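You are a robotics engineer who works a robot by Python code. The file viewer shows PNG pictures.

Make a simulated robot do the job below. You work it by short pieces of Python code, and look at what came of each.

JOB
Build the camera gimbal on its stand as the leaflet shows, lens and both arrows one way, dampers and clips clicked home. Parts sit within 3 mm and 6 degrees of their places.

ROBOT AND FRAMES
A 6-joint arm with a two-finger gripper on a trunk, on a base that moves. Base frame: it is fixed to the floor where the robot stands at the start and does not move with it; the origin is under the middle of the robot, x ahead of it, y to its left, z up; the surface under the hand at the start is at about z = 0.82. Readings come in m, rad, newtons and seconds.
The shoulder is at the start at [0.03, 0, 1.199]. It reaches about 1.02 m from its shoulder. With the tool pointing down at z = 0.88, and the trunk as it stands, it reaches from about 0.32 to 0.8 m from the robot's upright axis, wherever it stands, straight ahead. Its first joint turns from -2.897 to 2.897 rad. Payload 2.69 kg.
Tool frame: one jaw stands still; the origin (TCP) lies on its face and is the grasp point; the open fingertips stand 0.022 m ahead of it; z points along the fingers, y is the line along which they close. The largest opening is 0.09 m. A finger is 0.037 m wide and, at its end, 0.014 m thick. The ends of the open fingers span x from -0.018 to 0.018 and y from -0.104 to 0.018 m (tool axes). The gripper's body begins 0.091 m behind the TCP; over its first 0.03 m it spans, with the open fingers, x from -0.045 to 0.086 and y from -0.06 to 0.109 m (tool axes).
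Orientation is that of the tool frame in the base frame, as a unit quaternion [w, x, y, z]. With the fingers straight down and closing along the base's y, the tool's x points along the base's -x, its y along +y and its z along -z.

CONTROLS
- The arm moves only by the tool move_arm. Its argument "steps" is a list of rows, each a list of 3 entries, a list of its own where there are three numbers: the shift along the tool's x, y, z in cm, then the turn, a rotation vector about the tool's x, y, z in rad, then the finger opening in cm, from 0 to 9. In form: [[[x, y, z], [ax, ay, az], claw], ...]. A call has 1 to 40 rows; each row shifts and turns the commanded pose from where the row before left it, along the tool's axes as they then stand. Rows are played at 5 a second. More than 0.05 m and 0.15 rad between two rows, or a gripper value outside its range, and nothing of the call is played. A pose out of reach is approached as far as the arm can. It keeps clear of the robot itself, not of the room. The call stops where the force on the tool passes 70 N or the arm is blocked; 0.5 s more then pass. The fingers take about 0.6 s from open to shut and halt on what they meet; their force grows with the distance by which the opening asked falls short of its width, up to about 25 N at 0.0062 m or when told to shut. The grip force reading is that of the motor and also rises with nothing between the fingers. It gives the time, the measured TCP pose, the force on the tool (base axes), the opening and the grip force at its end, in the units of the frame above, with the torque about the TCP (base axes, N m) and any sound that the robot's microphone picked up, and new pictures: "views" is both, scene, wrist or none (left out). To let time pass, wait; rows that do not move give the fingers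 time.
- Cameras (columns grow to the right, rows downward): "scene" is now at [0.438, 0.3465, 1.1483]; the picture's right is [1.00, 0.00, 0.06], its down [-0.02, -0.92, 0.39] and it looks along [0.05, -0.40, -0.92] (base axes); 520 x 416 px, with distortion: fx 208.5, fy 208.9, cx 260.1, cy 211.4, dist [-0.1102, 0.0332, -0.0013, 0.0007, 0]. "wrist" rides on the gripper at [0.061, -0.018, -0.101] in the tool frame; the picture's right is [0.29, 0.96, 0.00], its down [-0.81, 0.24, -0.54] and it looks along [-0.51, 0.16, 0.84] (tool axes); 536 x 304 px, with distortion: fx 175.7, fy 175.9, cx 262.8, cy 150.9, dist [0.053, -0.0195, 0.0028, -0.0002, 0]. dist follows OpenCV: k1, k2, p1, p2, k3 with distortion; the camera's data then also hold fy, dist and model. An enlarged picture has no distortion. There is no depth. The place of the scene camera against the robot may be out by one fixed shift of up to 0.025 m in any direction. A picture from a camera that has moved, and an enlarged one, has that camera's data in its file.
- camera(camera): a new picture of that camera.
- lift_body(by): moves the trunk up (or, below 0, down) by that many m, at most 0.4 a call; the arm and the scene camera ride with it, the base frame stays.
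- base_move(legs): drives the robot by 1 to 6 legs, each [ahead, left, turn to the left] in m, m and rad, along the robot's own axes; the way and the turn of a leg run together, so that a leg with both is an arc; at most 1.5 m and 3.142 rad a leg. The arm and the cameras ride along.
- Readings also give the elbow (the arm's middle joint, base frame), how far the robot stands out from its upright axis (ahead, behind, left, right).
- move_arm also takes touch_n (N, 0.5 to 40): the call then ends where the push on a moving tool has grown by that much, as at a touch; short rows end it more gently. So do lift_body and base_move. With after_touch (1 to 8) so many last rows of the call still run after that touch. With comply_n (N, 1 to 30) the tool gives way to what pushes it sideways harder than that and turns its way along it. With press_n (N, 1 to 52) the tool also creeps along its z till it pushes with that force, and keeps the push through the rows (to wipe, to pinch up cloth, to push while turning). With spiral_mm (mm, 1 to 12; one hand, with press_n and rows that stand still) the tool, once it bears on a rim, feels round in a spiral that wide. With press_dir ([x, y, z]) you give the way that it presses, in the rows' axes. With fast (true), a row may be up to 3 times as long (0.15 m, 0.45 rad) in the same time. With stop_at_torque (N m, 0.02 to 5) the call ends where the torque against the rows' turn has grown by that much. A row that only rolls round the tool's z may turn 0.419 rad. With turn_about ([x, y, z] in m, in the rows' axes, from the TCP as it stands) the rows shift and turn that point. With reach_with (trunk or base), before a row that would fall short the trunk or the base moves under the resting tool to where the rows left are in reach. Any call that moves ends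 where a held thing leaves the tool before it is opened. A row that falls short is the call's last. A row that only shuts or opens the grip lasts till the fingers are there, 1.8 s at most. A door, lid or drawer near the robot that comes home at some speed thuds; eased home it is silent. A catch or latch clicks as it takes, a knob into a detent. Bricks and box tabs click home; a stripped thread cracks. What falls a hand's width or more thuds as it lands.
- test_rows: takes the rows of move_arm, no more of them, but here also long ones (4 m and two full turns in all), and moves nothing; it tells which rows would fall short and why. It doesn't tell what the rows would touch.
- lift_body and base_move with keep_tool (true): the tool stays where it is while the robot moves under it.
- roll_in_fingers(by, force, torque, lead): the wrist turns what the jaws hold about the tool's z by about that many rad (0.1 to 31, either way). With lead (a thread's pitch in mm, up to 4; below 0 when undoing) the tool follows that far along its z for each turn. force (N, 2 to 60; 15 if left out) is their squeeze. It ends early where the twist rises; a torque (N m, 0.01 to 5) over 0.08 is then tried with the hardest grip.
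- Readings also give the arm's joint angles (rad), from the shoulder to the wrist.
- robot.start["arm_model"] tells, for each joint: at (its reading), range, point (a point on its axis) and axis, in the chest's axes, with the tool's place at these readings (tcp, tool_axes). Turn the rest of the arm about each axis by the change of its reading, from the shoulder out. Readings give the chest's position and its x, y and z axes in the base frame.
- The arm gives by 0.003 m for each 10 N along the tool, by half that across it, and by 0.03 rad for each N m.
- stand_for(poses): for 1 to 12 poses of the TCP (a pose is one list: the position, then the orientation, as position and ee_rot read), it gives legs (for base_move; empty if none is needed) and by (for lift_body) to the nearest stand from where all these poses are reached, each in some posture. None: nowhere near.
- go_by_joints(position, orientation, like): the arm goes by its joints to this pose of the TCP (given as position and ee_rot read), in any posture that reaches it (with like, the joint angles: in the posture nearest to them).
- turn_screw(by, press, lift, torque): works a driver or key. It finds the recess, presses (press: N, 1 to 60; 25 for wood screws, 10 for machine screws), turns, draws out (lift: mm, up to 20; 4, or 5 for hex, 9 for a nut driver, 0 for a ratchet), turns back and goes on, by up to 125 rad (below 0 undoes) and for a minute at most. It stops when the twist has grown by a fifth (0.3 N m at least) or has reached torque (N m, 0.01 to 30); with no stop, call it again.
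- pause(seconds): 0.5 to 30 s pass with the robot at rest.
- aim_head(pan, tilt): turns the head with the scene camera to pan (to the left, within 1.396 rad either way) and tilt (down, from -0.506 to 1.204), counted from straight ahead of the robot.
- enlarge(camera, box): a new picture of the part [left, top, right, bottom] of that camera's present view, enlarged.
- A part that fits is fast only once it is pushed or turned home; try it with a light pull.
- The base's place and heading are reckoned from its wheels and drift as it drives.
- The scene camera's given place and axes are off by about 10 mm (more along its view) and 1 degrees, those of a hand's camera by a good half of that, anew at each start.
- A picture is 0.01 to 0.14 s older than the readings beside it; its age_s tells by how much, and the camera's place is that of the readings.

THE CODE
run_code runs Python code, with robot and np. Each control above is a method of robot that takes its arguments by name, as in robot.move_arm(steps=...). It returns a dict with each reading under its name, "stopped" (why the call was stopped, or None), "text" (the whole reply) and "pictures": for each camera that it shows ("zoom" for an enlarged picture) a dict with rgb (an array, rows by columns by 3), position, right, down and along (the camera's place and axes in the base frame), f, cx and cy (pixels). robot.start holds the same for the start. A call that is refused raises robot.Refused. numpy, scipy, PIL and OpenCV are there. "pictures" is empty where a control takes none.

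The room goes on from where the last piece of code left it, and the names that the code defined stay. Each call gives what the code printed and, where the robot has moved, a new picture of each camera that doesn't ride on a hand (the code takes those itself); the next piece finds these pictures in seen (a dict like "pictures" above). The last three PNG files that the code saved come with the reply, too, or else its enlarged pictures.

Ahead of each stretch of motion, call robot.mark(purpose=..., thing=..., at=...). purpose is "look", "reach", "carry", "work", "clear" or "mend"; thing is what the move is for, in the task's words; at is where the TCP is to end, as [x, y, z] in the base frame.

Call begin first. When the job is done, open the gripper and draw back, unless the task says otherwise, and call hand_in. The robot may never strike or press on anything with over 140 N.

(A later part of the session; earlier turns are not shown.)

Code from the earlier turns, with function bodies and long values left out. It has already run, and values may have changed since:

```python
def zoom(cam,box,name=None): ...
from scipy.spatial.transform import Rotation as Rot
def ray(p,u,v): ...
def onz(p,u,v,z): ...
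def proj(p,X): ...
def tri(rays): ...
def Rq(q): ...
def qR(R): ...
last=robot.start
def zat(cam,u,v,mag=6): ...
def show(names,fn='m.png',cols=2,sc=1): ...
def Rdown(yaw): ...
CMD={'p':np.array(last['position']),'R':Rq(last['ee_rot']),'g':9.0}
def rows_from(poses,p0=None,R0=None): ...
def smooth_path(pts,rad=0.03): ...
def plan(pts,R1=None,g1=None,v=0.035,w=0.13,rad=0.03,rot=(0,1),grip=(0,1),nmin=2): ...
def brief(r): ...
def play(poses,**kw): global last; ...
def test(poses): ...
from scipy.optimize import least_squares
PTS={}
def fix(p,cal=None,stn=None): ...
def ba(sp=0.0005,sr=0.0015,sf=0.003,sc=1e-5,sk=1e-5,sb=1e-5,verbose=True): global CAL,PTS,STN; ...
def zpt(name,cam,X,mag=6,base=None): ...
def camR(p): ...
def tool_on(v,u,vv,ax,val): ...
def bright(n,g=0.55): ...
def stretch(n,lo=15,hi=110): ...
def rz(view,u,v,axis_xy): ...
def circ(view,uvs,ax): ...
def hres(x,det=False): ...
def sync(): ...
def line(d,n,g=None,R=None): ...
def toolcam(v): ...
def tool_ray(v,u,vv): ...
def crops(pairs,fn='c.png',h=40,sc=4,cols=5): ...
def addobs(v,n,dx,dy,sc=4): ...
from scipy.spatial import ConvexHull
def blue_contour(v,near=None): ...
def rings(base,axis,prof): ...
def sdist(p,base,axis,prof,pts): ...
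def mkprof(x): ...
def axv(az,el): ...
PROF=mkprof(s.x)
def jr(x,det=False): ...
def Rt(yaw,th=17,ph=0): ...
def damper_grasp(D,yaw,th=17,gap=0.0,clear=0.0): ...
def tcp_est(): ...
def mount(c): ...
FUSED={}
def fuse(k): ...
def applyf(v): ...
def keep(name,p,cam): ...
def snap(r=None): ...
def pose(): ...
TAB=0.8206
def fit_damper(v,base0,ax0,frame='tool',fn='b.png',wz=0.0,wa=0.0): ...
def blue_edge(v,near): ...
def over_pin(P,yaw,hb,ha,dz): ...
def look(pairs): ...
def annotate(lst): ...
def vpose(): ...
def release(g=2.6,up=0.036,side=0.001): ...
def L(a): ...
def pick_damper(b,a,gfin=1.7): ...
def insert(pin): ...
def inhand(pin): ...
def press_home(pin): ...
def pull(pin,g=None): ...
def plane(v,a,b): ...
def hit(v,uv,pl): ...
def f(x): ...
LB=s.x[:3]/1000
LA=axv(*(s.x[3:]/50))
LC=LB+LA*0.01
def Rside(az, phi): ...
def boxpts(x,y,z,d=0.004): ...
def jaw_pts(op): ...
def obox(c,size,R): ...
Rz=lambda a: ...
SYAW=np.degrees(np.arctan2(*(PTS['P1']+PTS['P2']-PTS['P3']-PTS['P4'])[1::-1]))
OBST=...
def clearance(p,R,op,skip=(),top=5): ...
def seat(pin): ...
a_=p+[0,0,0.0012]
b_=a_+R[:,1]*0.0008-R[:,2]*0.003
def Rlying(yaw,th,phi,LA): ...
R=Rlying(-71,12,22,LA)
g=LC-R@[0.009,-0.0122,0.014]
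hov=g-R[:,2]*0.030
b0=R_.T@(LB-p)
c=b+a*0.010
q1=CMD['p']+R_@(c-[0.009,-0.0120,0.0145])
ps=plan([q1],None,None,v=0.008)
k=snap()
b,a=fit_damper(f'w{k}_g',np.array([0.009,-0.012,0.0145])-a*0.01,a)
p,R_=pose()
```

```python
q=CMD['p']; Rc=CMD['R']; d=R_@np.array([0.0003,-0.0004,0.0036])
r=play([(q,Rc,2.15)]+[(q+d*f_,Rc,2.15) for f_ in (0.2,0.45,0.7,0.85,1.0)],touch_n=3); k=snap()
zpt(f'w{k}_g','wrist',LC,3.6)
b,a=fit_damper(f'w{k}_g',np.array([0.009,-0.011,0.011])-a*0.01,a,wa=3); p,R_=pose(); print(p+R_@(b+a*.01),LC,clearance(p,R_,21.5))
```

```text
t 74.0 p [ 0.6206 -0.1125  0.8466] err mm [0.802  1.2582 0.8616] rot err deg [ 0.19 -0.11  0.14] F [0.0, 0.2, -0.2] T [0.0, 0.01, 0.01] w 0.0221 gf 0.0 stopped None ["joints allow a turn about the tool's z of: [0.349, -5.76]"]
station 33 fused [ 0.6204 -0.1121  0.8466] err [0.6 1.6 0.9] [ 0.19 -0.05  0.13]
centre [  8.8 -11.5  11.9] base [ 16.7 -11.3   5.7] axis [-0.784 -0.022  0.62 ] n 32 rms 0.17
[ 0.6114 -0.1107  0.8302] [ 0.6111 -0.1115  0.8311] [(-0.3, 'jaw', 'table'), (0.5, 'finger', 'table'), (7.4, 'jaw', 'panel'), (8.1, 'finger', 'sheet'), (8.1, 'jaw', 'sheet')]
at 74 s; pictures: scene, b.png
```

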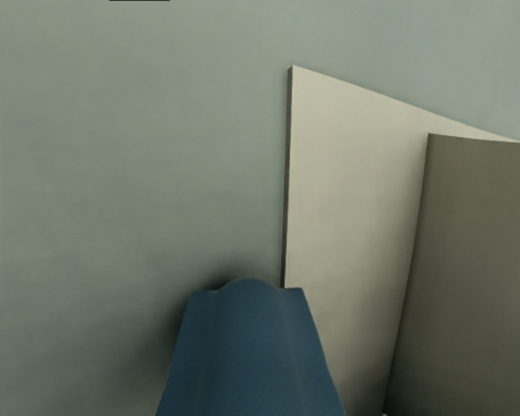

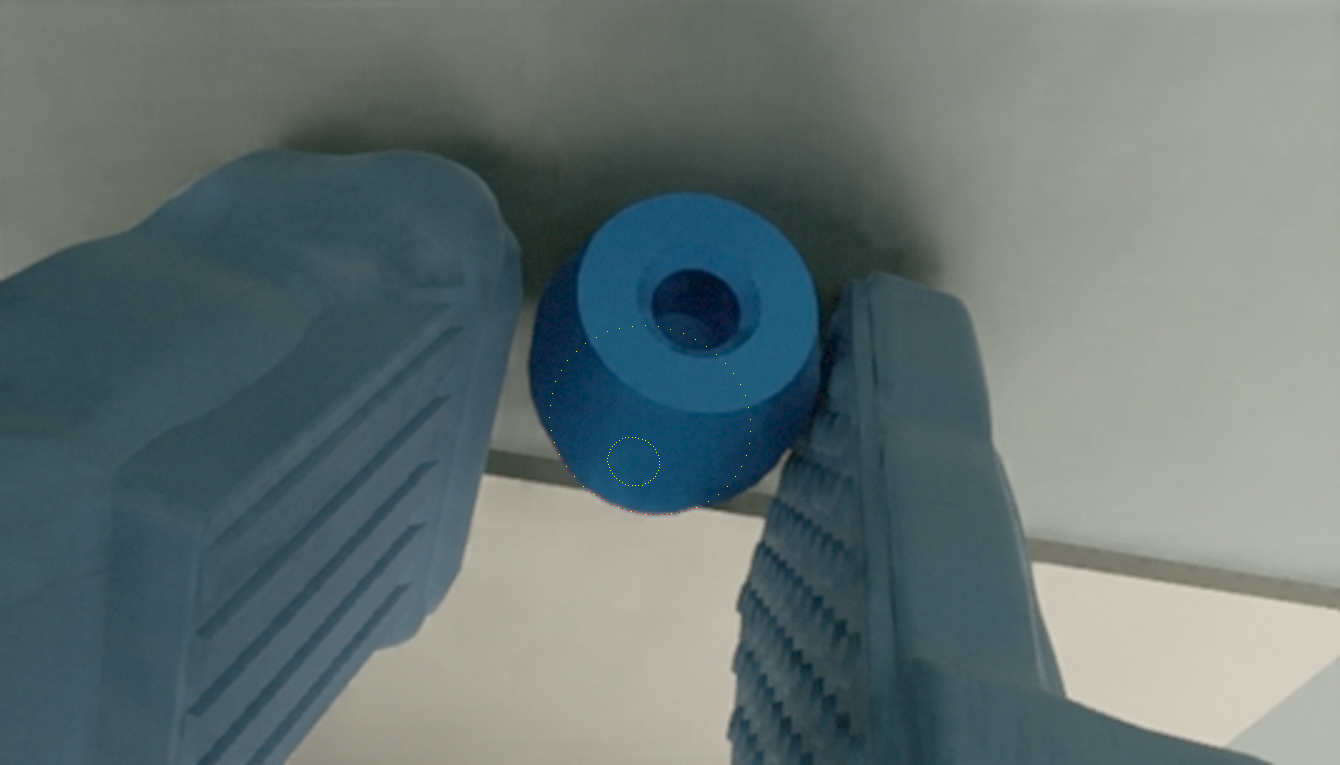

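```python
q=CMD['p']; Rc=CMD['R']; d=R_@np.array([0.0,-0.0002,0.0014])
r=play([(q+d*0.6,Rc,2.15),(q+d,Rc,2.15),(q+d,Rc,1.8),(q+d,Rc,1.8),(q+d,Rc,1.8)]); k=snap()
keep(f'w{k}_g',zat('wrist',245,128,4),'wrist'); show([bright(f'w{k}_g')],'a.png',sc=2)
if r['grip_force']>3:
    q=CMD['p']; z=pose()[0][2]+0.004-q[2]
    r=play([(q+[0,0.0005,z/2],Rc,1.8),(q+[0,0.001,z],Rc,1.8),(q+[0,0.001,z],Rc,1.8)]); k=snap()
    keep(f'w{k}_g',zat('wrist',245,128,4),'wrist'); show([bright(f'w{k}_g')],'c.png',sc=2)
```

```text
t 75.7 p [ 0.6196 -0.1134  0.8458] err mm [-0.4124  0.8389  1.3743] rot err deg [ 0.19 -0.11  0.14] F [-0.3, 0.2, 4.1] T [0.0, -0.01, -0.01] w 0.0195 gf 7.3 stopped None ['mean force: [-1.0, 0.31, 3.3]', "joints allow a turn about the tool's z of: [0.349, -5.76]"]
station 34 fused [ 0.6196 -0.1129  0.846 ] err [-0.4  1.4  1.6] [ 0.18 -0.12  0.11]
t 76.5 p [ 0.6203 -0.1116  0.8489] err mm [ 0.2876  1.6389 -1.1421] rot err deg [ 0.19 -0.11  0.14] F [0.6, 0.2, 0.2] T [-0.01, -0.03, -0.03] w 0.0195 gf 6.7 stopped None ["joints allow a turn about the tool's z of: [0.349, -5.76]"]
station 35 fused [ 0.6203 -0.1114  0.8496] err [ 0.3  1.9 -0.4] [ 0.24 -0.09  0.13]
at 77 s; pictures: scene, a.png, c.png
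```

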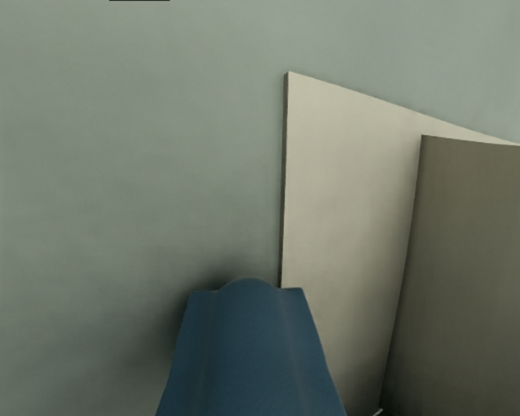

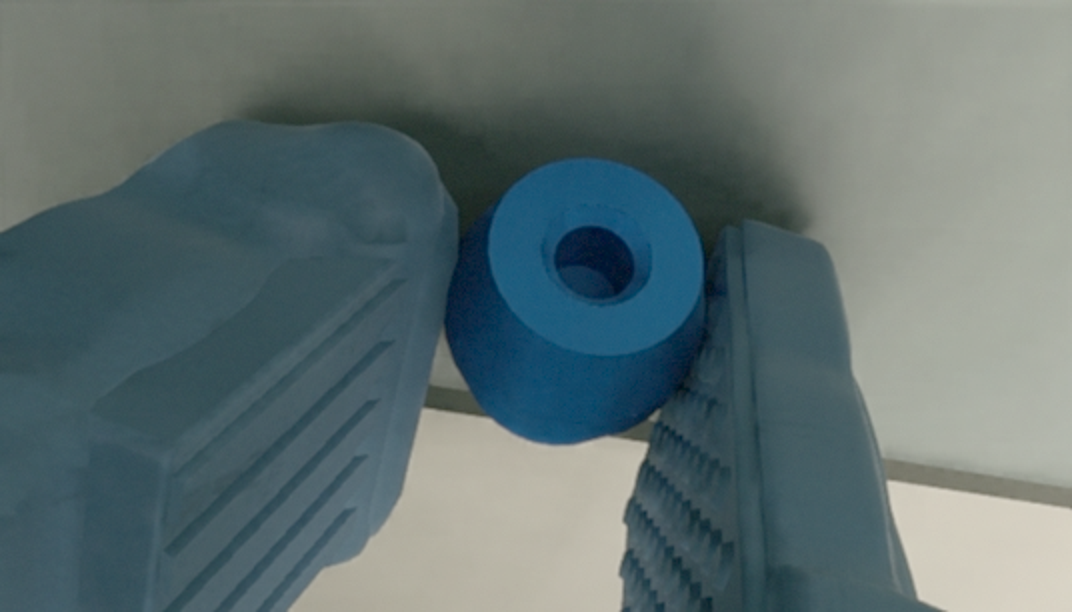

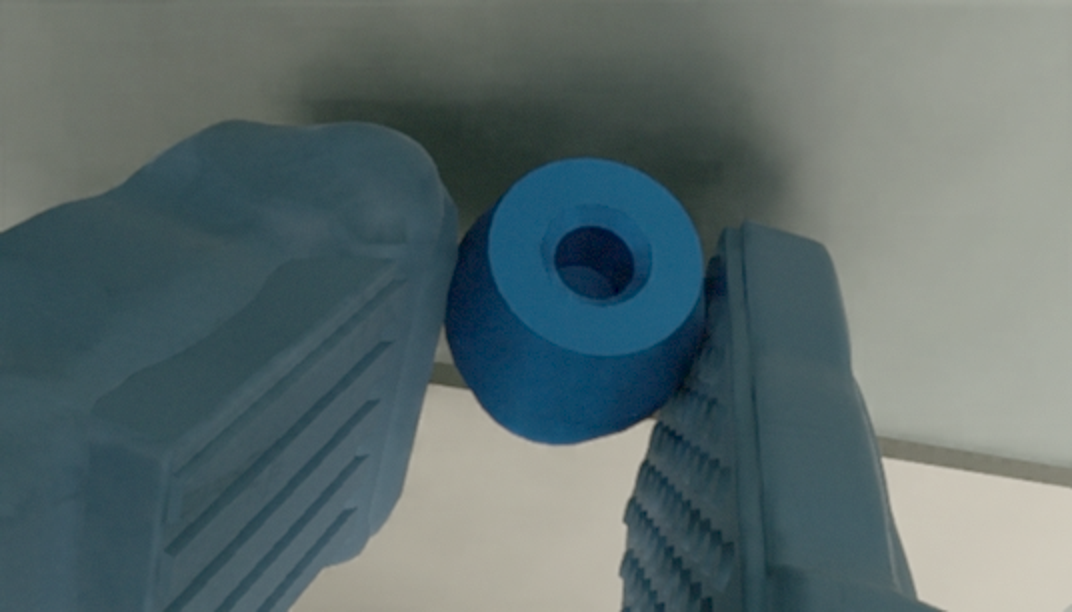

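```python
def fit_base_circle(v,pts_outer,pts_sil,b,a,sc=2):
    p=toolcam(v); po=np.array(pts_outer)/sc; e1=np.cross(a,[0,1,0.]);e1/=np.linalg.norm(e1);e2=np.cross(a,e1)
    def un(x):
        aa=a+e1*x[3]/50+e2*x[4]/50; return b+x[:3]/1000,aa/np.linalg.norm(aa)
    def f(x):
        bb,aa=un(x); H=ConvexHull(proj(p,rings(bb,aa,PROF)[0]))
        return np.r_[(po@H.equations[:,:2].T+H.equations[:,2]).max(1)*2,sdist(p,bb,aa,PROF,pts_sil)]
    s=least_squares(f,np.zeros(5)+1e-3); bb,aa=un(s.x); print(((bb+aa*.01)*1000).round(1),aa.round(3),np.std(s.fun)); return bb,aa
sil=np.vstack([blue_edge('w35_g',(290,180)),np.array([(446,315),(470,232)])/2])
hb,ha=fit_base_circle('w35_g',[(587,157),(489,245),(703,270),(607,355)],sil,b,a)
hc=hb+ha*0.01
def Rlevel(az,th,el=0):
    # damper axis level, pointing at az; roll th about it
    A=axv(np.radians(az),np.radians(el)); Y0=axv(np.radians(az+90),0); Y=Rot.from_rotvec(A*np.radians(th)).apply(Y0)
    y=np.array([0,1.,0]); y-=ha*(ha@y); y/=np.linalg.norm(y)
    return np.stack([A,Y,np.cross(A,Y)],1)@np.stack([ha,y,np.cross(ha,y)],1).T
C1=np.array([0.612,0.005,TAB+0.0103])
for th in (4,6,8,10):
    R=Rlevel(-71,th); print(th,R[:,1],R[:,2],clearance(C1-R@hc,R,19.5,top=3),clearance(C1-R@hc,R,22.5,top=2))
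p,R_=pose(); print(p+R_@hc,R_@ha, clearance(*FUSED[75.7],19.5,top=2))
```

```text
[  8.9 -10.8  10.9] [-0.798 -0.014  0.603] 0.26877810660957346
4 [0.9387 0.3377 0.0697] [ 0.2566 -0.549  -0.7955] [(-1.6, 'finger', 'table'), (0.9, 'jaw', 'table'), (33.4, 'jaw', 'sbase')] [(-1.6, 'finger', 'table'), (0.2, 'jaw', 'table')]
6 [0.9358 0.3367 0.1045] [ 0.2828 -0.5399 -0.7928] [(-1.1, 'finger', 'table'), (0.3, 'jaw', 'table'), (32.3, 'jaw', 'sbase')] [(-1.1, 'finger', 'table'), (-0.5, 'jaw', 'table')]
8 [0.9318 0.3353 0.1392] [ 0.3089 -0.5309 -0.7891] [(-0.7, 'finger', 'table'), (-0.3, 'jaw', 'table'), (31.1, 'jaw', 'sbase')] [(-1.2, 'jaw', 'table'), (-0.7, 'finger', 'table')]
10 [0.9266 0.3336 0.1736] [ 0.3349 -0.522  -0.7844] [(-0.8, 'jaw', 'table'), (-0.3, 'finger', 'table'), (29.8, 'jaw', 'sbase')] [(-1.9, 'jaw', 'table'), (-0.3, 'finger', 'table')]
[ 0.6117 -0.1094  0.8342] [ 0.3004 -0.9176 -0.2603] [(-0.1, 'jaw', 'table'), (-0.0, 'finger', 'table')]
at 77 s; pictures: none, as the robot has not moved
```

```python
sync()
R=Rlevel(-71,8); g=C1-R@hc+[0,0,0.0008]
p=CMD['p']
ps=plan([p+[0,0.012,0.008],g+[0,-0.008,0.011],g+[0,0,0.003]],R,None,v=0.02,rad=0.01,rot=(0.1,0.85)); test(ps)
print([clearance(q,Q,19.5)[0] for q,Q,_ in ps])
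robot.mark(purpose='mend',thing='fallen damper',at=L(g))
r=play(ps); k=snap()
keep(f'w{k}_g',zat('wrist',245,128,4),'wrist'); show([bright(f'w{k}_g')],'a.png',sc=2)
p,R_=pose(); print(p+R_@hc,R_@ha,clearance(p,R_,19.5,top=2))
```

```text
9 every row is in reach
[(5.7, 'finger', 'table'), (10.8, 'finger', 'table'), (11.3, 'finger', 'table'), (11.1, 'finger', 'table'), (11.0, 'finger', 'table'), (11.0, 'finger', 'table'), (11.0, 'finger', 'table'), (5.8, 'finger', 'table'), (3.1, 'finger', 'table')]
t 79.4 p [0.6199 0.0073 0.8501] err mm [-0.5281 -0.1613 -0.0374] rot err deg [-0.07 -0.14 -0.21] F [0.0, 0.4, -0.3] T [-0.01, 0.02, 0.01] w 0.0195 gf 7.0 stopped None ["joints allow a turn about the tool's z of: [0.175, -5.76]"]
station 36 fused [0.6198 0.007  0.8505] err [-0.7 -0.5  0.4] [-0.04 -0.08 -0.18]
[0.6114 0.0046 0.8351] [ 0.3225 -0.9466  0.001 ] [(3.5, 'finger', 'table'), (3.9, 'jaw', 'table')]
at 79 s; pictures: scene, a.png
```

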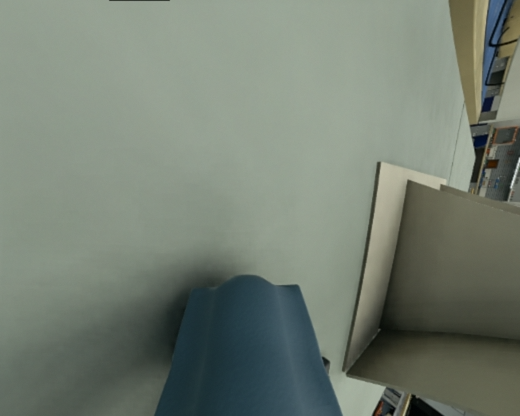

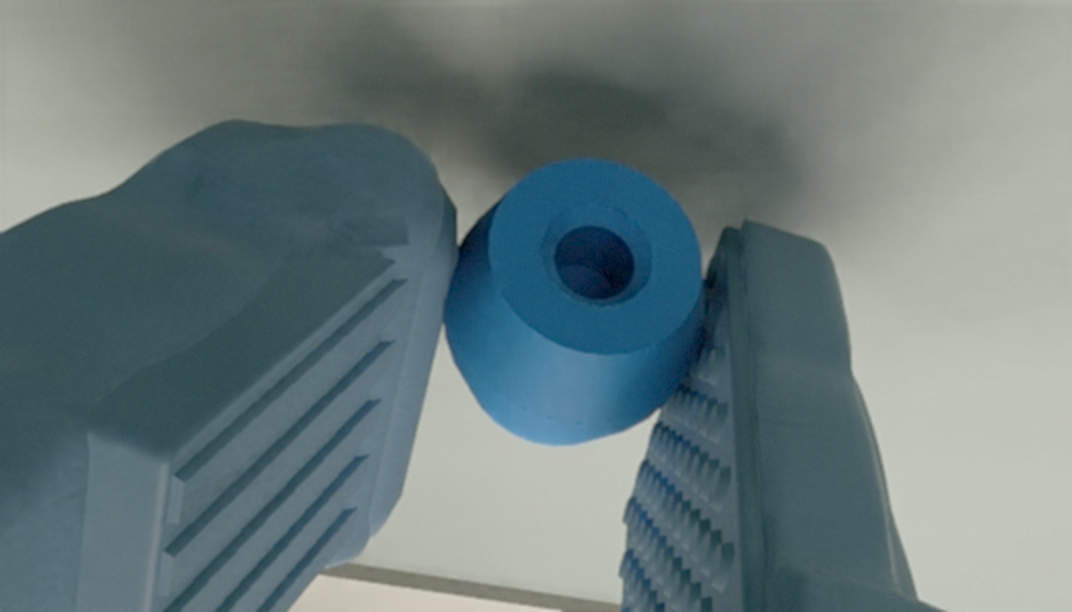

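```python
q=CMD['p']; Rc=CMD['R']
r=play([(q-[0,0,d/1000],Rc,1.8) for d in (1.5,2.6,3.4,4.0,4.5)],touch_n=2.5); snap()
p,R_=pose(); print(p+R_@hc,clearance(p,R_,19.5,top=2))
q=CMD['p']
r=play([(q,Rc,2.2),(q,Rc,2.2),(q+R_[:,1]*0.0008+[0,0,0.001],Rc,2.2),(q+R_[:,1]*0.0012+[0,0,0.003],Rc,2.55)]); k=snap()
keep(f'w{k}_g',zat('wrist',245,128,4),'wrist'); show([bright(f'w{k}_g')],'a.png',sc=2)
```

```text
t 81.1 p [0.6197 0.0067 0.8474] err mm [0. 0. 0.] rot err deg [-0.03 -0.15 -0.29] F [1.0, -1.7, 1.3] T [-0.04, -0.06, 0.02] w 0.0195 gf 6.7 stopped stopped in row 5: the force on the tool changed by as much as was asked; the commanded pose now lies on the row's line, as far along as the tool got ["joints allow a turn about the tool's z of: [0.175, -5.76]", "stopped in row 5: the force on the tool changed by as much as was asked; the commanded pose now lies on the row's line, as far along as the tool got"]
station 37 fused [0.6195 0.0071 0.8471] err [-0.2  0.4 -0.3] [-0.09 -0.12 -0.22]
[0.6111 0.0046 0.8317] [(0.1, 'finger', 'table'), (0.5, 'jaw', 'table')]
t 82.2 p [0.6202 0.0075 0.8491] err mm [-0.6193  0.4016 -1.4687] rot err deg [-0.08  0.05 -0.19] F [-0.3, -0.8, -0.3] T [-0.02, 0.03, -0.02] w 0.0256 gf 0.1 stopped None ["joints allow a turn about the tool's z of: [0.175, -5.76]"]
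station 38 fused [0.6203 0.0076 0.8495] err [-0.6  0.5 -1.1] [-0.11  0.04 -0.18]
at 82 s; pictures: scene, a.png
```

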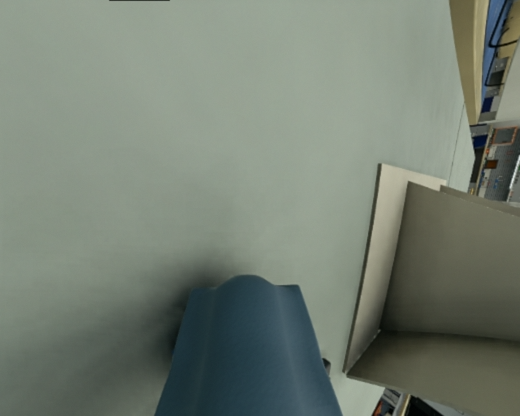

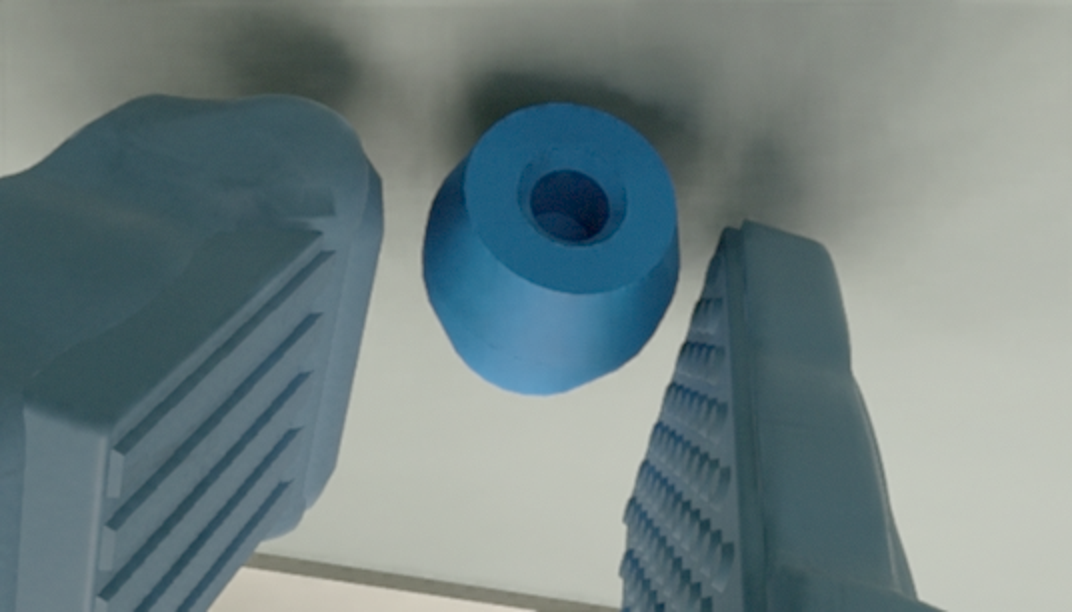

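```python
b,a=fit_base_circle('w38_g',[(560,102),(465,185),(677,210),(582,294)],blue_edge('w38_g',(275,150)),hb,ha)
p,R_=pose(); LB=p+R_@b; LA=R_@a; LC=LB+LA*0.01; print(LC,LA)
sync()
def slerp_yaw(R0,R1,dyaw,f):
    Rr=Rz(dyaw).T@R1; rv=Rot.from_matrix(R0.T@Rr).as_rotvec()
    return lambda fy,ft: Rz(dyaw*fy)@R0@Rot.from_rotvec(rv*ft).as_matrix()
R1=Rlying(109,13,3,LA); print(R1[:,2],R1.T@LA)
g=LC-R1@[-0.0075,-0.012,0.0135]; print(clearance(g,R1,25.5,top=2),clearance(LC-R1@[-0.0075,-0.0107,0.0105],R1,20,top=2))
hov=g-R1[:,2]*0.026
R0=CMD['R']; p0=CMD['p']; up=p0-R0[:,2]*0.018+[0,0,0.012]
ps=[(p0+(up-p0)*f_,R0,2.55) for f_ in (0.25,0.7)]
I=slerp_yaw(R0,R1,180,0); n=23; t=np.arange(1,n+1)/n; aa=0.06
u=np.where(t<aa,t*t/(2*aa),np.where(t>1-aa,1-aa-(1-t)**2/(2*aa),t-aa/2))/(1-aa)
for f_ in u: ps.append((up+(hov-up)*f_+[0,0,0.012*np.sin(np.pi*f_)],I(f_,f_),2.55))
print(max(np.linalg.norm(r_[1]) for r_ in rows_from(ps)))
OBST['ld']=obox(LC+LA*0.005,[0.03,0.021,0.021],Rz(-71))
test(ps); print([clearance(q,Q,25.5)[0] for q,Q,_ in ps])
```

```text
[ 11.3 -13.7  14.1] [-0.803 -0.011  0.595] 0.26193944106565037
[0.6097 0.0043 0.8297] [ 0.3237 -0.9461  0.0107]
[-0.2295 -0.0227 -0.973 ] [ 0.998   0.0001 -0.0633]
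[(0.8, 'jaw', 'table'), (2.3, 'finger', 'table')] [(-0.9, 'finger', 'table'), (-0.1, 'jaw', 'table')]
0.1521443775434771
25 would fall short: row 8, 9, 10, 11, 12, 13, 14, 15, 16, 17, 18, 19, 20, 21, 22, 23, 24, 25 (row 8: joint 6 at its end (1 is at the shoulder); short by 0.003 m and 0.157 rad; another posture of the arm reaches the last pose; with reach_with the robot looks for a place from which the rows are in reach)
[(2.2, 'finger', 'ld'), (3.0, 'finger', 'ld'), (9.7, 'finger', 'ld'), (11.0, 'finger', 'ld'), (12.4, 'finger', 'ld'), (13.8, 'finger', 'ld'), (15.1, 'finger', 'ld'), (16.1, 'wcam', 'T1'), (17.3, 'finger', 'ld'), (18.1, 'finger', 'ld'), (18.4, 'jaw', 'ld'), (19.0, 'jaw', 'ld'), (19.3, 'finger', 'ld'), (19.3, 'finger', 'ld'), (19.0, 'finger', 'ld'), (18.5, 'finger', 'ld'), (15.3, 'wcam', 'panel'), (4.1, 'wcam', 'panel'), (11.5, 'wcam', 'panel'), (14.5, 'finger', 'ld'), (13.2, 'finger', 'ld'), (11.6, 'finger', 'ld'), (10.1, 'finger', 'ld'), (8.7, 'finger', 'ld'), (8.2, 'finger', 'ld')]
at 82 s; pictures: scene
```

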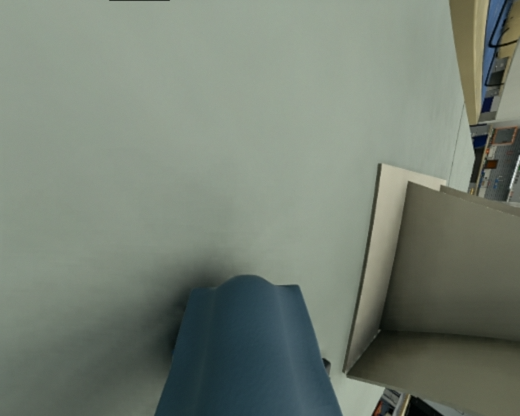

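```python
def swing(R0,R1,sign):
    z0,z1=R0[:,2],R1[:,2]; c=np.cross(z0,z1); ang=np.arctan2(np.linalg.norm(c),z0@z1); rv=c/(np.linalg.norm(c)+1e-12)*ang
    M=(Rot.from_rotvec(rv).as_matrix()@R0).T@R1; roll=np.arctan2(M[1,0],M[0,0])
    if sign and np.sign(roll)!=sign: roll+=sign*2*np.pi
    return lambda f,ft=None: Rot.from_rotvec(rv*(f if ft is None else ft)).as_matrix()@R0@Rot.from_rotvec([0,0,roll*f]).as_matrix()
def trap(n,aa):
    t=np.arange(1,n+1)/n; return np.where(t<aa,t*t/(2*aa),np.where(t>1-aa,1-aa-(1-t)**2/(2*aa),t-aa/2))/(1-aa)
o=fix('w38_g')['position']; LC=o+(LC-o)*(TAB+0.0103-o[2])/(LC[2]-o[2]); LA[2]=0; LA/=np.linalg.norm(LA); LB=LC-LA*0.01; print(LC)
R1=Rlying(109,14,2,LA); g=LC-R1@[-0.0075,-0.012,0.0135]; hov=g-R1[:,2]*0.028
I=swing(R0,R1,-1)
ps=[(p0+(up-p0)*f_,R0,2.55) for f_ in (0.25,0.7)]
for f_ in trap(24,0.06): ps.append((up+(hov-up)*f_+[0,0.02*np.sin(np.pi*f_),0.012*np.sin(np.pi*f_)],I(f_),2.55))
print(max(np.linalg.norm(r_[1]) for r_ in rows_from(ps)))
test(ps); cl=[clearance(q,Q,25.5,skip=('ld','table'))[0] for q,Q,_ in ps]; print(min(cl))
if 'every' in robot.test_rows(steps=rows_from(ps))['text'] and min(cl)[0]>15:
    robot.mark(purpose='mend',thing='fallen damper',at=L(g))
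    r=play(ps); k=snap(); p,R_=pose()
    zpt(f'w{k}_g','wrist',LC,4.5); zpt(f's{k}_g','scene',LC,5)
    b0=R_.T@(LB-p); print(b0*1000,R_.T@LA); b,a=fit_damper(f'w{k}_g',b0,R_.T@LA); print(p+R_@(b+a*.01),LC,R_@a)
    show([f's{k}_g'],'c.png')
```

```text
[0.6087 0.0064 0.8309]
0.14821326454880193
26 every row is in reach
(31.5, 'jaw', 'sbase')
t 87.9 p [ 0.6105 -0.0029  0.8727] err mm [ 0.4763 -0.2944 -1.0918] rot err deg [ 0.32 -0.2   0.25] F [0.8, 0.8, -0.9] T [0.03, 0.03, 0.0] w 0.0256 gf 0.0 stopped None ["joints allow a turn about the tool's z of: [4.712, -1.047]"]
station 39 fused [ 0.61   -0.0032  0.8736] err [-0.1 -0.6 -0.2] [ 0.33 -0.18  0.25]
[-17.8646 -12.1098  41.7178] [ 0.9993  0.0055 -0.0381]
centre [ -4.9 -14.3  41.2] base [-14.9 -14.4  41.6] axis [ 0.999  0.006 -0.042] n 210 rms 0.24
[0.6118 0.0043 0.8304] [0.6087 0.0064 0.8309] [ 0.3243 -0.9459  0.0037]
at 88 s; pictures: scene, b.png, c.png
```

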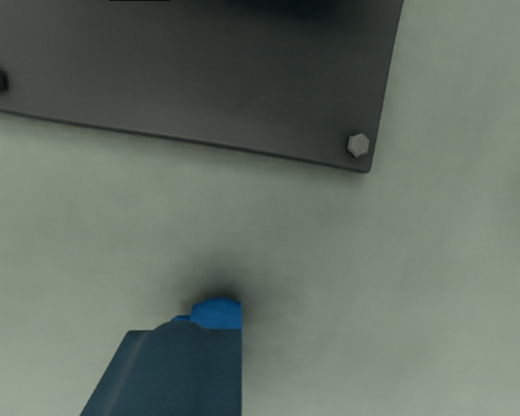

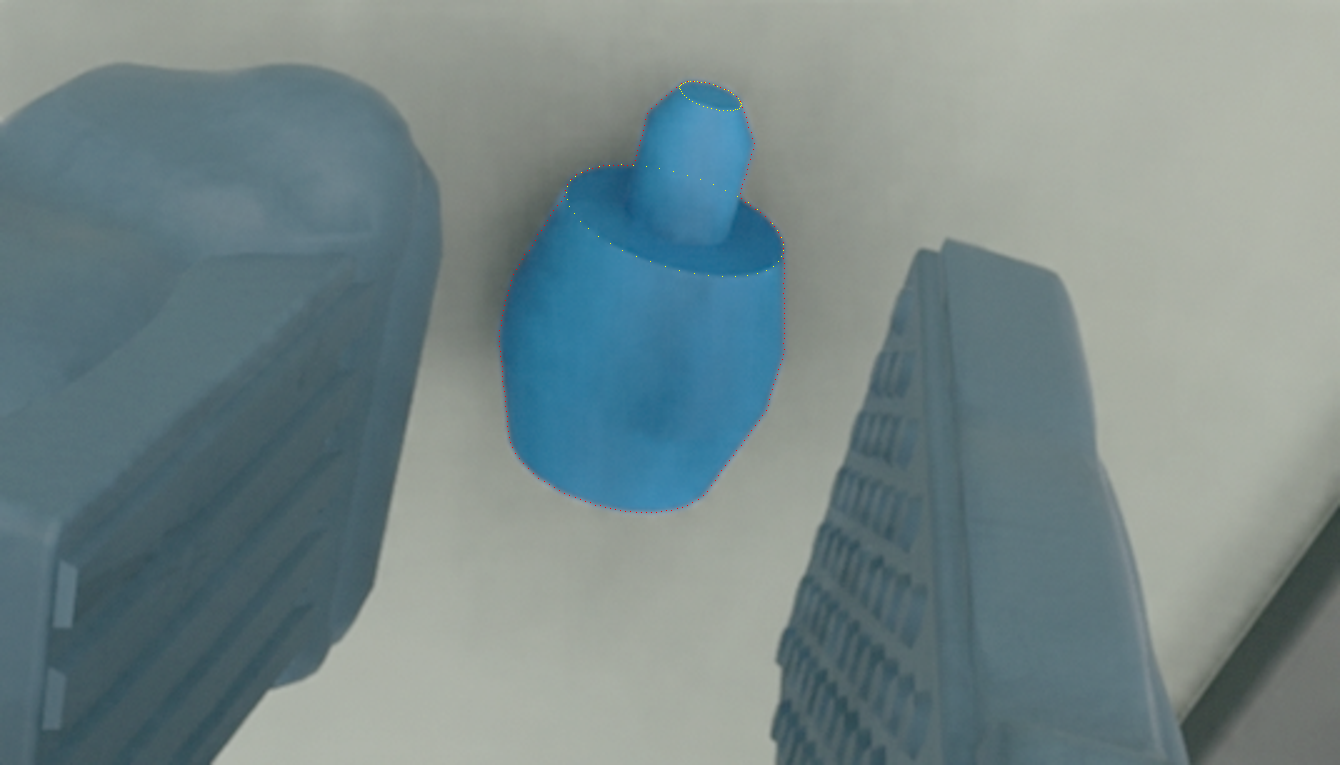

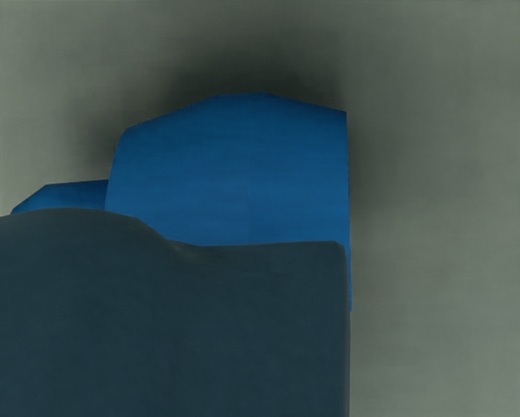

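```python
del OBST['ld']
p,R_=pose(); c=b+a*0.010; LC=p+R_@c
q1=CMD['p']+R_@(c-[-0.009,-0.0120,0.0142])
r=play(plan([q1],None,None,v=0.010)); k=snap()
keep(f'w{k}_g',zat('wrist',240,152,4),'wrist')
b,a=fit_damper(f'w{k}_g',np.array([-0.009,-0.012,0.0142])-a*0.01,a); p,R_=pose(); print(p+R_@(b+a*.01),LC,clearance(p,R_,25.6,top=2))
```

```text
t 89.8 p [ 0.6066 -0.0059  0.8466] err mm [-0.4633  0.9539 -0.2494] rot err deg [ 0.28 -0.04  0.09] F [0.2, 0.0, -0.4] T [0.03, -0.04, -0.01] w 0.0256 gf 0.0 stopped None ["joints allow a turn about the tool's z of: [4.712, -1.047]"]
station 40 fused [ 0.6063 -0.0069  0.847 ] err [-0.8 -0.   0.2] [ 0.31 -0.15  0.1 ]
centre [ -7.9 -12.5  14.7] base [-17.9 -12.5  15.1] axis [ 0.999  0.003 -0.045] n 146 rms 0.31
[0.6118 0.004  0.8301] [0.6118 0.0043 0.8304] [(2.5, 'jaw', 'table'), (4.5, 'finger', 'table')]
at 90 s; pictures: scene, b.png
```

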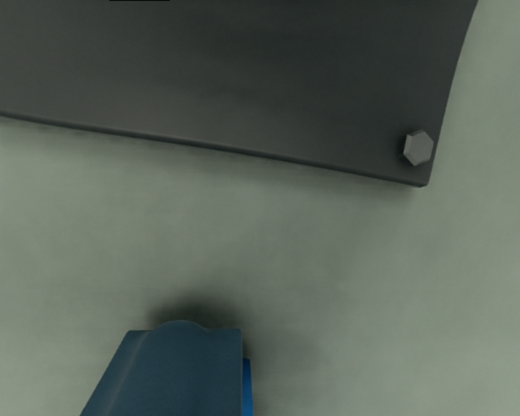

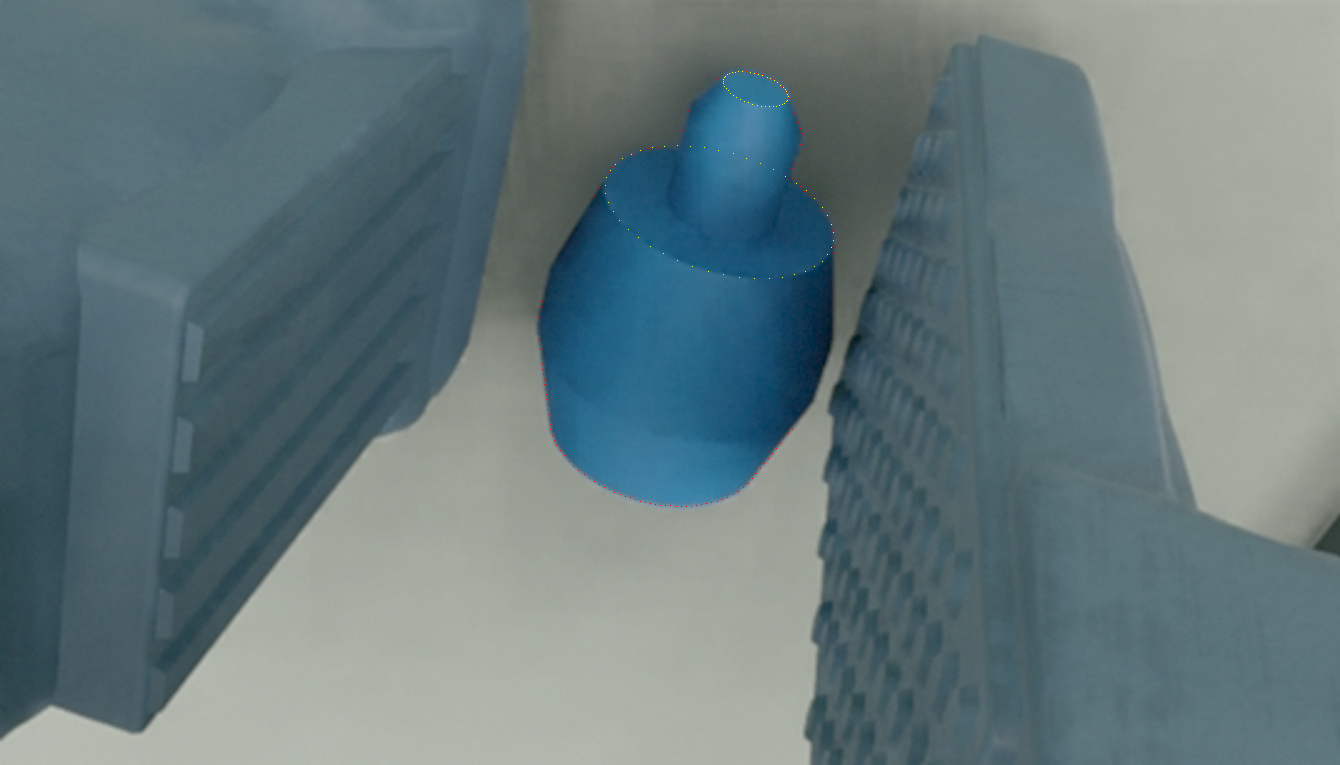

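```python
q=CMD['p']; Rc=CMD['R']; d=R_@np.array([0.0013,-0.0012,0.0045]); dl=R_@np.array([0.0013,-0.0012,0.0008])
r=play([(q+dl,Rc,2.55),(q+dl,Rc,2.2)]+[(q+dl+(d-dl)*f_,Rc,2.2) for f_ in (0.3,0.6,0.85,1.0)],touch_n=3); k=snap()
keep(f'w{k}_g',zat('wrist',240,152,4),'wrist')
b,a=fit_damper(f'w{k}_g',np.array([-0.009,-0.011,0.011])-a*0.01,a,fn='a.png'); p,R_=pose(); print(p+R_@(b+a*.01),LC,clearance(p,R_,22,top=2))
if (b+a*.01)[2]<0.0118 and abs(a[2])<0.1:
    q=CMD['p']; r=play([(q,Rc,1.75)]*2); k=snap()
    keep(f'w{k}_g',zat('wrist',240,152,4),'wrist'); hb,ha=fit_damper(f'w{k}_g',b,a)
```

```text
t 91.2 p [ 0.6075 -0.0086  0.8439] err mm [-0.0092 -0.7126  1.753 ] rot err deg [ 0.28 -0.04  0.09] F [-0.5, 0.8, 0.7] T [-0.01, 0.0, 0.0] w 0.0214 gf 0.0 stopped None ["joints allow a turn about the tool's z of: [4.712, -1.047]"]
station 41 fused [ 0.6077 -0.008   0.8436] err [ 0.2 -0.1  1.5] [ 0.27 -0.11  0.11]
centre [ -9.3 -11.1  11.1] base [-19.3 -11.3  11.5] axis [ 0.999  0.017 -0.039] n 117 rms 0.32
[0.6123 0.0039 0.8305] [0.6118 0.0043 0.8304] [(0.5, 'jaw', 'table'), (1.1, 'finger', 'table')]
t 92.2 p [ 0.6075 -0.0084  0.8434] err mm [-0.0092 -0.5126  1.253 ] rot err deg [-0.2  -0.12  0.15] F [-1.0, -0.6, 0.6] T [0.01, 0.02, 0.0] w 0.0198 gf 9.2 stopped None ['mean force: [0.01, -0.11, 0.54]', "joints allow a turn about the tool's z of: [4.712, -1.047]"]
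station 42 fused [ 0.6076 -0.0078  0.8434] err [0.  0.1 1.3] [-0.15 -0.14  0.18]
centre [-10.1 -10.8  10.7] base [-20.  -10.9  11.1] axis [ 0.999  0.013 -0.032] n 101 rms 0.31
at 92 s; pictures: scene, a.png, b.png
```

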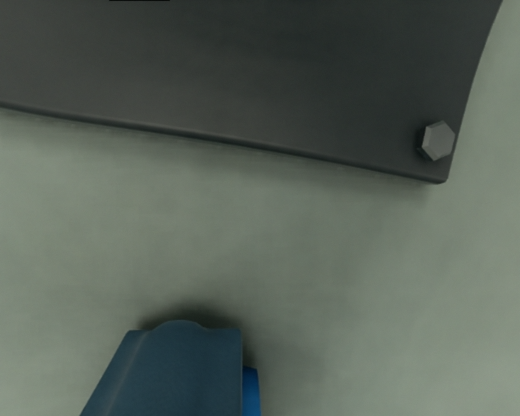

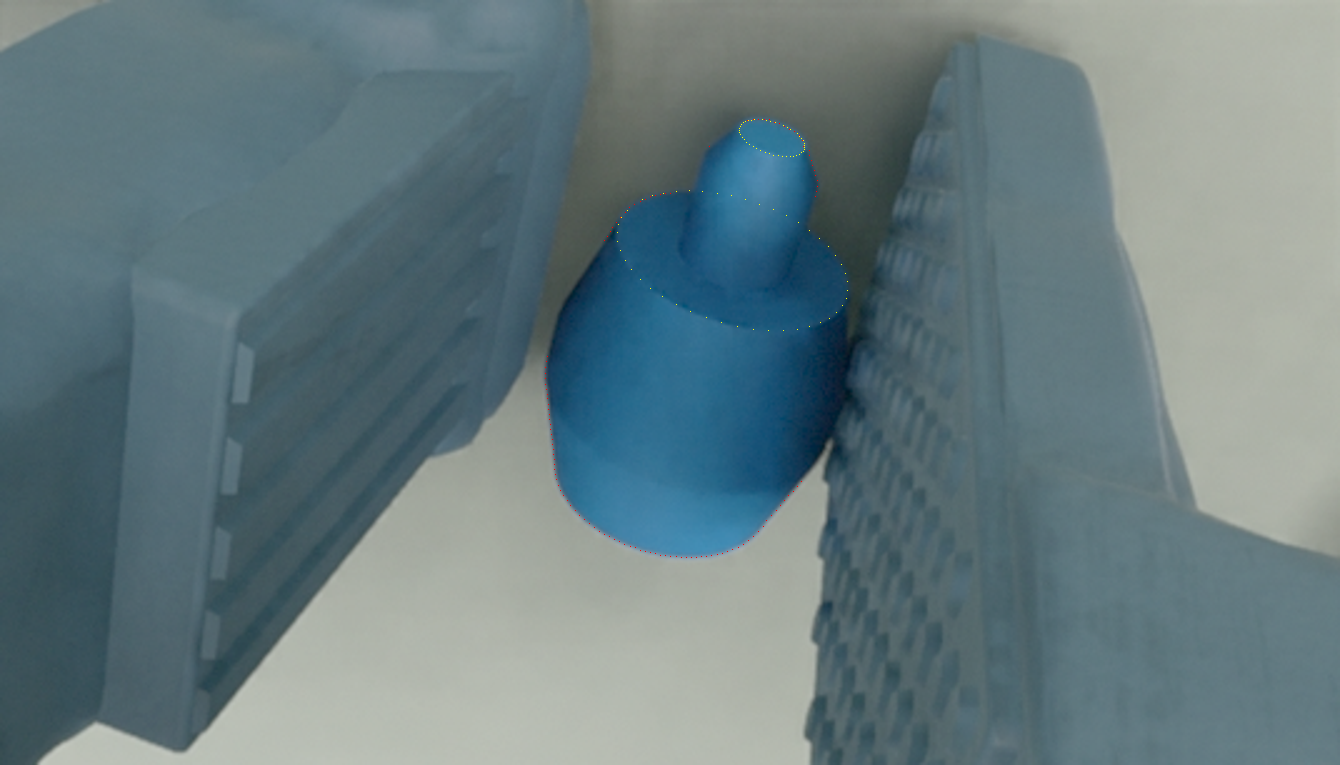

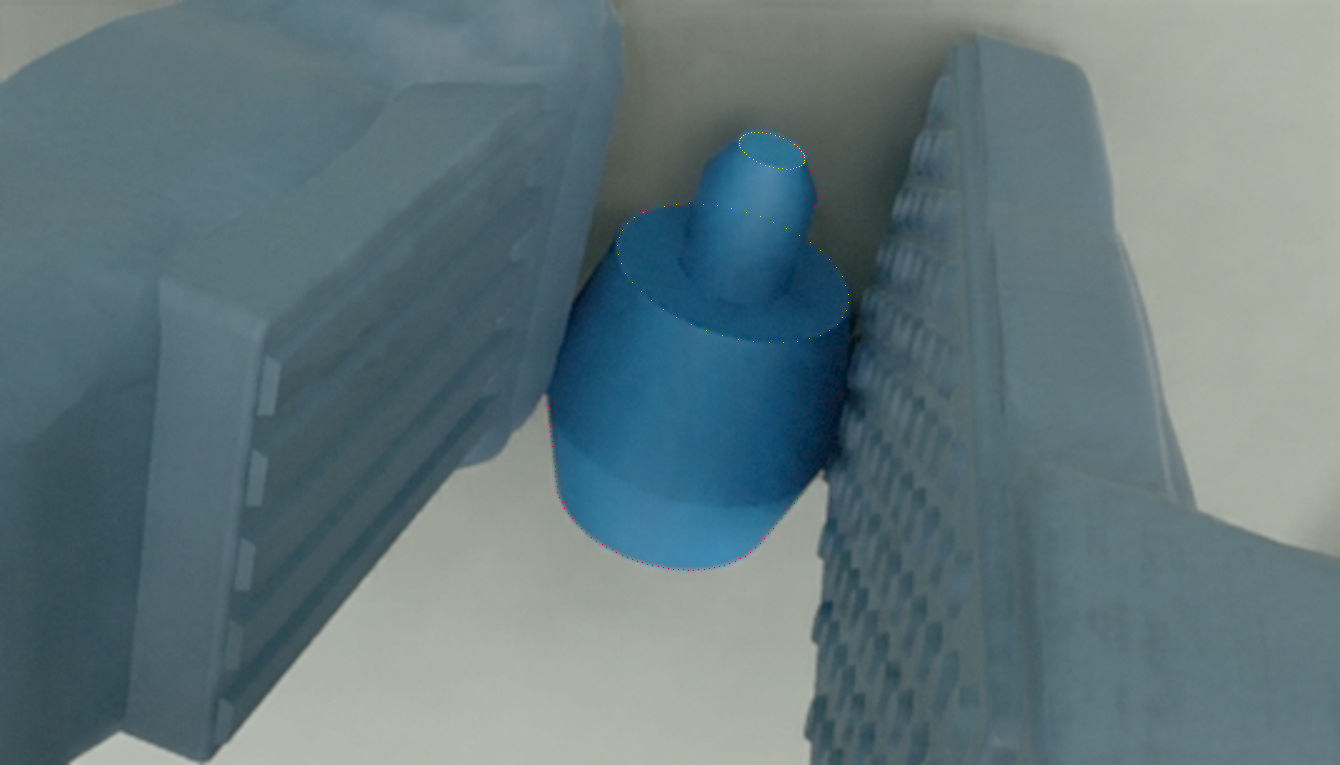

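```python
q=CMD['p']; Rc=CMD['R']
r=play([(q+[0,0,0.003],Rc,1.75),(q+[0,0,0.006],Rc,1.75),(q+[0,0,0.007],Rc,1.75)]); k=snap()
keep(f'w{k}_g',zat('wrist',240,152,4),'wrist'); hb,ha=fit_damper(f'w{k}_g',hb,ha)
sync()
R1=Rside(133,85.5); c_=R1@ha; 
R1=Rot.from_rotvec(R1[:,2]*np.arcsin(-(c_@Rdown(133)[:,1]))).as_matrix()@R1; print(R1@ha)
tgt=PTS['P4']+[0,0,0.005]-R1@hb; print(tgt,clearance(tgt-[0,0,0.012],R1,20))
p0,R0=CMD['p'],CMD['R']
P,s_=smooth_path([p0,p0+[-0.005,0.01,0.085],[0.50,0.045,0.945],tgt+[0,0,0.05],tgt],0.04)
I=swing(R0,R1,0); ps=[]
for f_ in trap(22,0.12):
    fr=np.clip((f_-0.2)/0.72,0,1); fr=0.5*fr+0.5*(3*fr**2-2*fr**3)
    ps.append((np.array([np.interp(f_*s_[-1],s_,P[:,j]) for j in range(3)]),I(fr),1.75))
print(max(np.linalg.norm(r_[1]) for r_ in rows_from(ps)),max(np.linalg.norm(r_[0]) for r_ in rows_from(ps)))
test(ps); print([clearance(q,Q,20)[0] for q,Q,_ in ps])
```

```text
t 93.0 p [ 0.6076 -0.007   0.8482] err mm [ 0.0908  0.8874 -0.947 ] rot err deg [-0.2  -0.12  0.15] F [0.1, 0.5, -0.4] T [-0.02, -0.01, 0.0] w 0.0198 gf 9.0 stopped None ["joints allow a turn about the tool's z of: [4.712, -1.047]"]
station 43 fused [ 0.6072 -0.0075  0.8489] err [-0.3  0.4 -0.3] [-0.17 -0.12  0.17]
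centre [-10.1 -10.8  10.8] base [-20.1 -10.9  11.1] axis [ 0.999  0.011 -0.031] n 142 rms 0.32
[ 0.0325 -0.0349  0.9989]
[ 0.3878 -0.0135  0.8972] [(1.2, 'jaw', 'white'), (1.8, 'finger', 'white'), (18.4, 'wrist', 'table'), (26.3, 'body', 'table'), (33.0, 'finger', 'sbase')]
0.14639978454011265 1.792706352294769
22 every row is in reach
[(9.8, 'finger', 'table'), (19.9, 'finger', 'table'), (36.3, 'finger', 'table'), (51.5, 'wcam', 'panel'), (52.7, 'wcam', 'panel'), (63.0, 'wcam', 'panel'), (73.2, 'finger', 'T1'), (60.4, 'finger', 'T1'), (48.8, 'finger', 'T1'), (39.5, 'finger', 'T1'), (32.4, 'finger', 'T1'), (29.2, 'finger', 'T1'), (27.5, 'finger', 'T1'), (27.8, 'finger', 'T1'), (32.4, 'finger', 'T1'), (35.2, 'jaw', 'T1'), (40.9, 'jaw', 'T1'), (47.2, 'jaw', 'T1'), (43.3, 'jaw', 'white'), (26.8, 'jaw', 'white'), (16.6, 'jaw', 'white'), (13.2, 'jaw', 'white')]
at 93 s; pictures: scene, b.png
```

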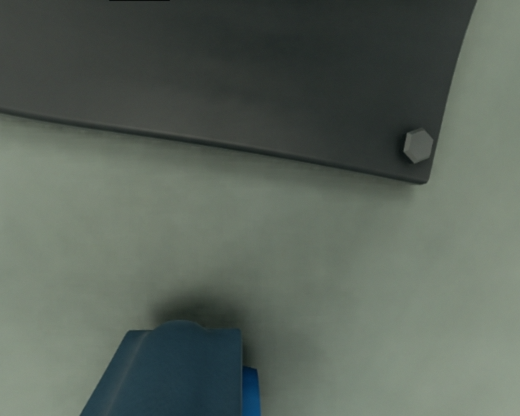

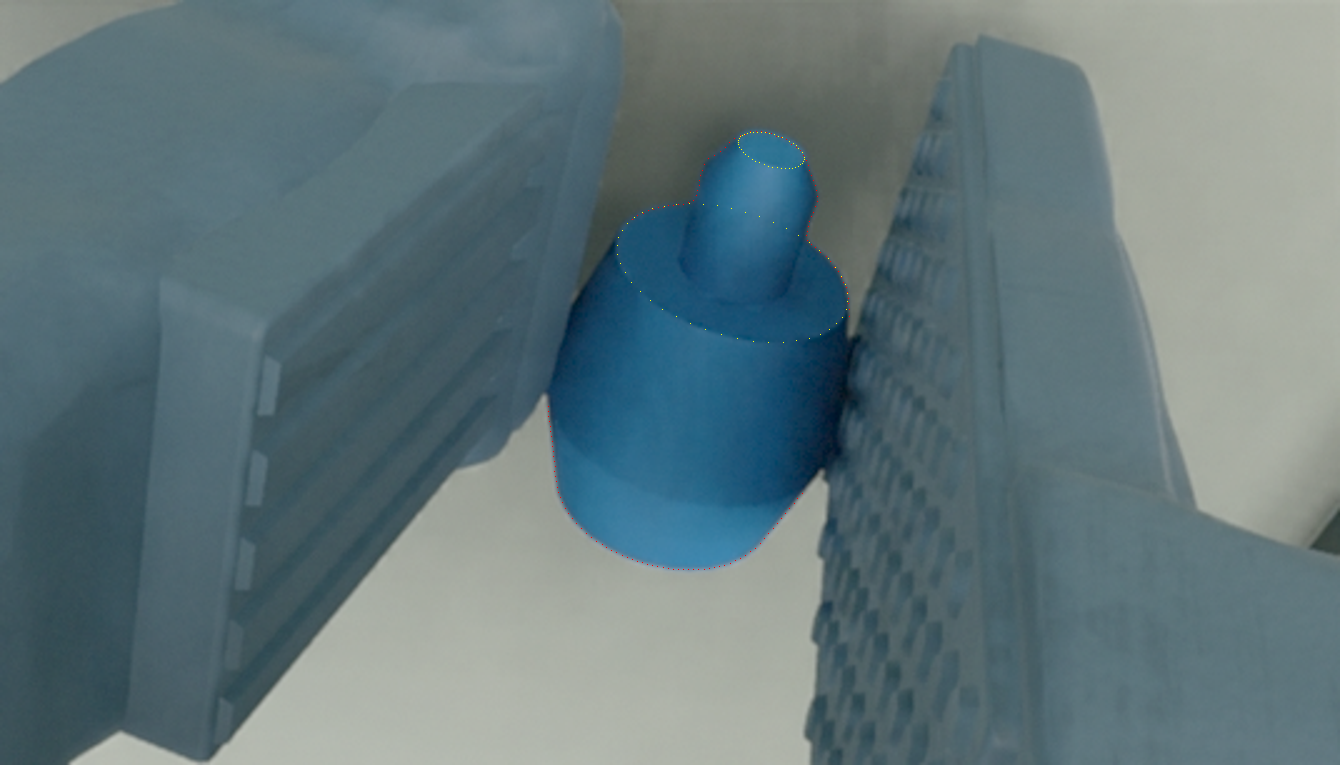

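```python
robot.mark(purpose='mend',thing='fallen damper',at=L(tgt-[0,0,0.012]))
r=play(ps); k=snap()
keep(f'w{k}_g',zat('wrist',238,165,4),'wrist'); hb,ha=fit_damper(f'w{k}_g',hb,ha)
p,R=pose(); print((p+R@hb-PTS['P4'])*1000,R@ha)
show([f'w{k}'],'a.png',sc=2)
zpt(f's{k}_g','scene',PTS['P4'],4); show([f's{k}_g'],'c.png',sc=1.5); print(last['text'])
```

```text
t 98.5 p [ 0.3881 -0.0141  0.8974] err mm [ 0.3065 -0.64    0.1751] rot err deg [0.3  0.32 0.19] F [-0.9, -0.3, 0.3] T [0.01, 0.02, 0.01] w 0.0198 gf 9.1 stopped None ["joints allow a turn about the tool's z of: [2.443, -3.491]"]
station 44 fused [ 0.3877 -0.015   0.897 ] err [-0.1 -1.6 -0.2] [0.29 0.28 0.13]
centre [-10.2 -10.9  11.3] base [-20.2 -11.   11.5] axis [ 1.     0.015 -0.017] n 91 rms 0.19
[ 0.1962 -1.6401  4.5125] [ 0.0434 -0.0527  0.9977]
time: 98.5
position: [0.3881, -0.0141, 0.8974]
ee_rot: [0.272, 0.678, -0.289, 0.619]
force: [-0.9, -0.3, 0.3]
torque: [0.01, 0.02, 0.01]
gripper_width: 0.0198
grip_force: 9.1
joint angles: [-0.681, 1.316, 0.0, 2.349, -1.674, 1.534, 0.513]
elbow: [0.3431, 0.2543, 1.262]
joints allow a turn about the tool's z of: [2.443, -3.491]
trunk travel left (down, up): [-0.267, 0.273]
robot x, y, heading: [-0.0008, 0.0057, 0.0]
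stands out: [0.433, 0.27, 0.339, 0.27]
chest position: [0.0032, 0.0018, 1.1979]
chest axes: [[1.0, 0.0, -0.0026], [0.0, 1.0, -0.0014], [0.0026, 0.0014, 1.0]]
head pan, tilt: [-0.059, 0.405]
at 98 s; pictures: scene, b.png, a.png, c.png
```

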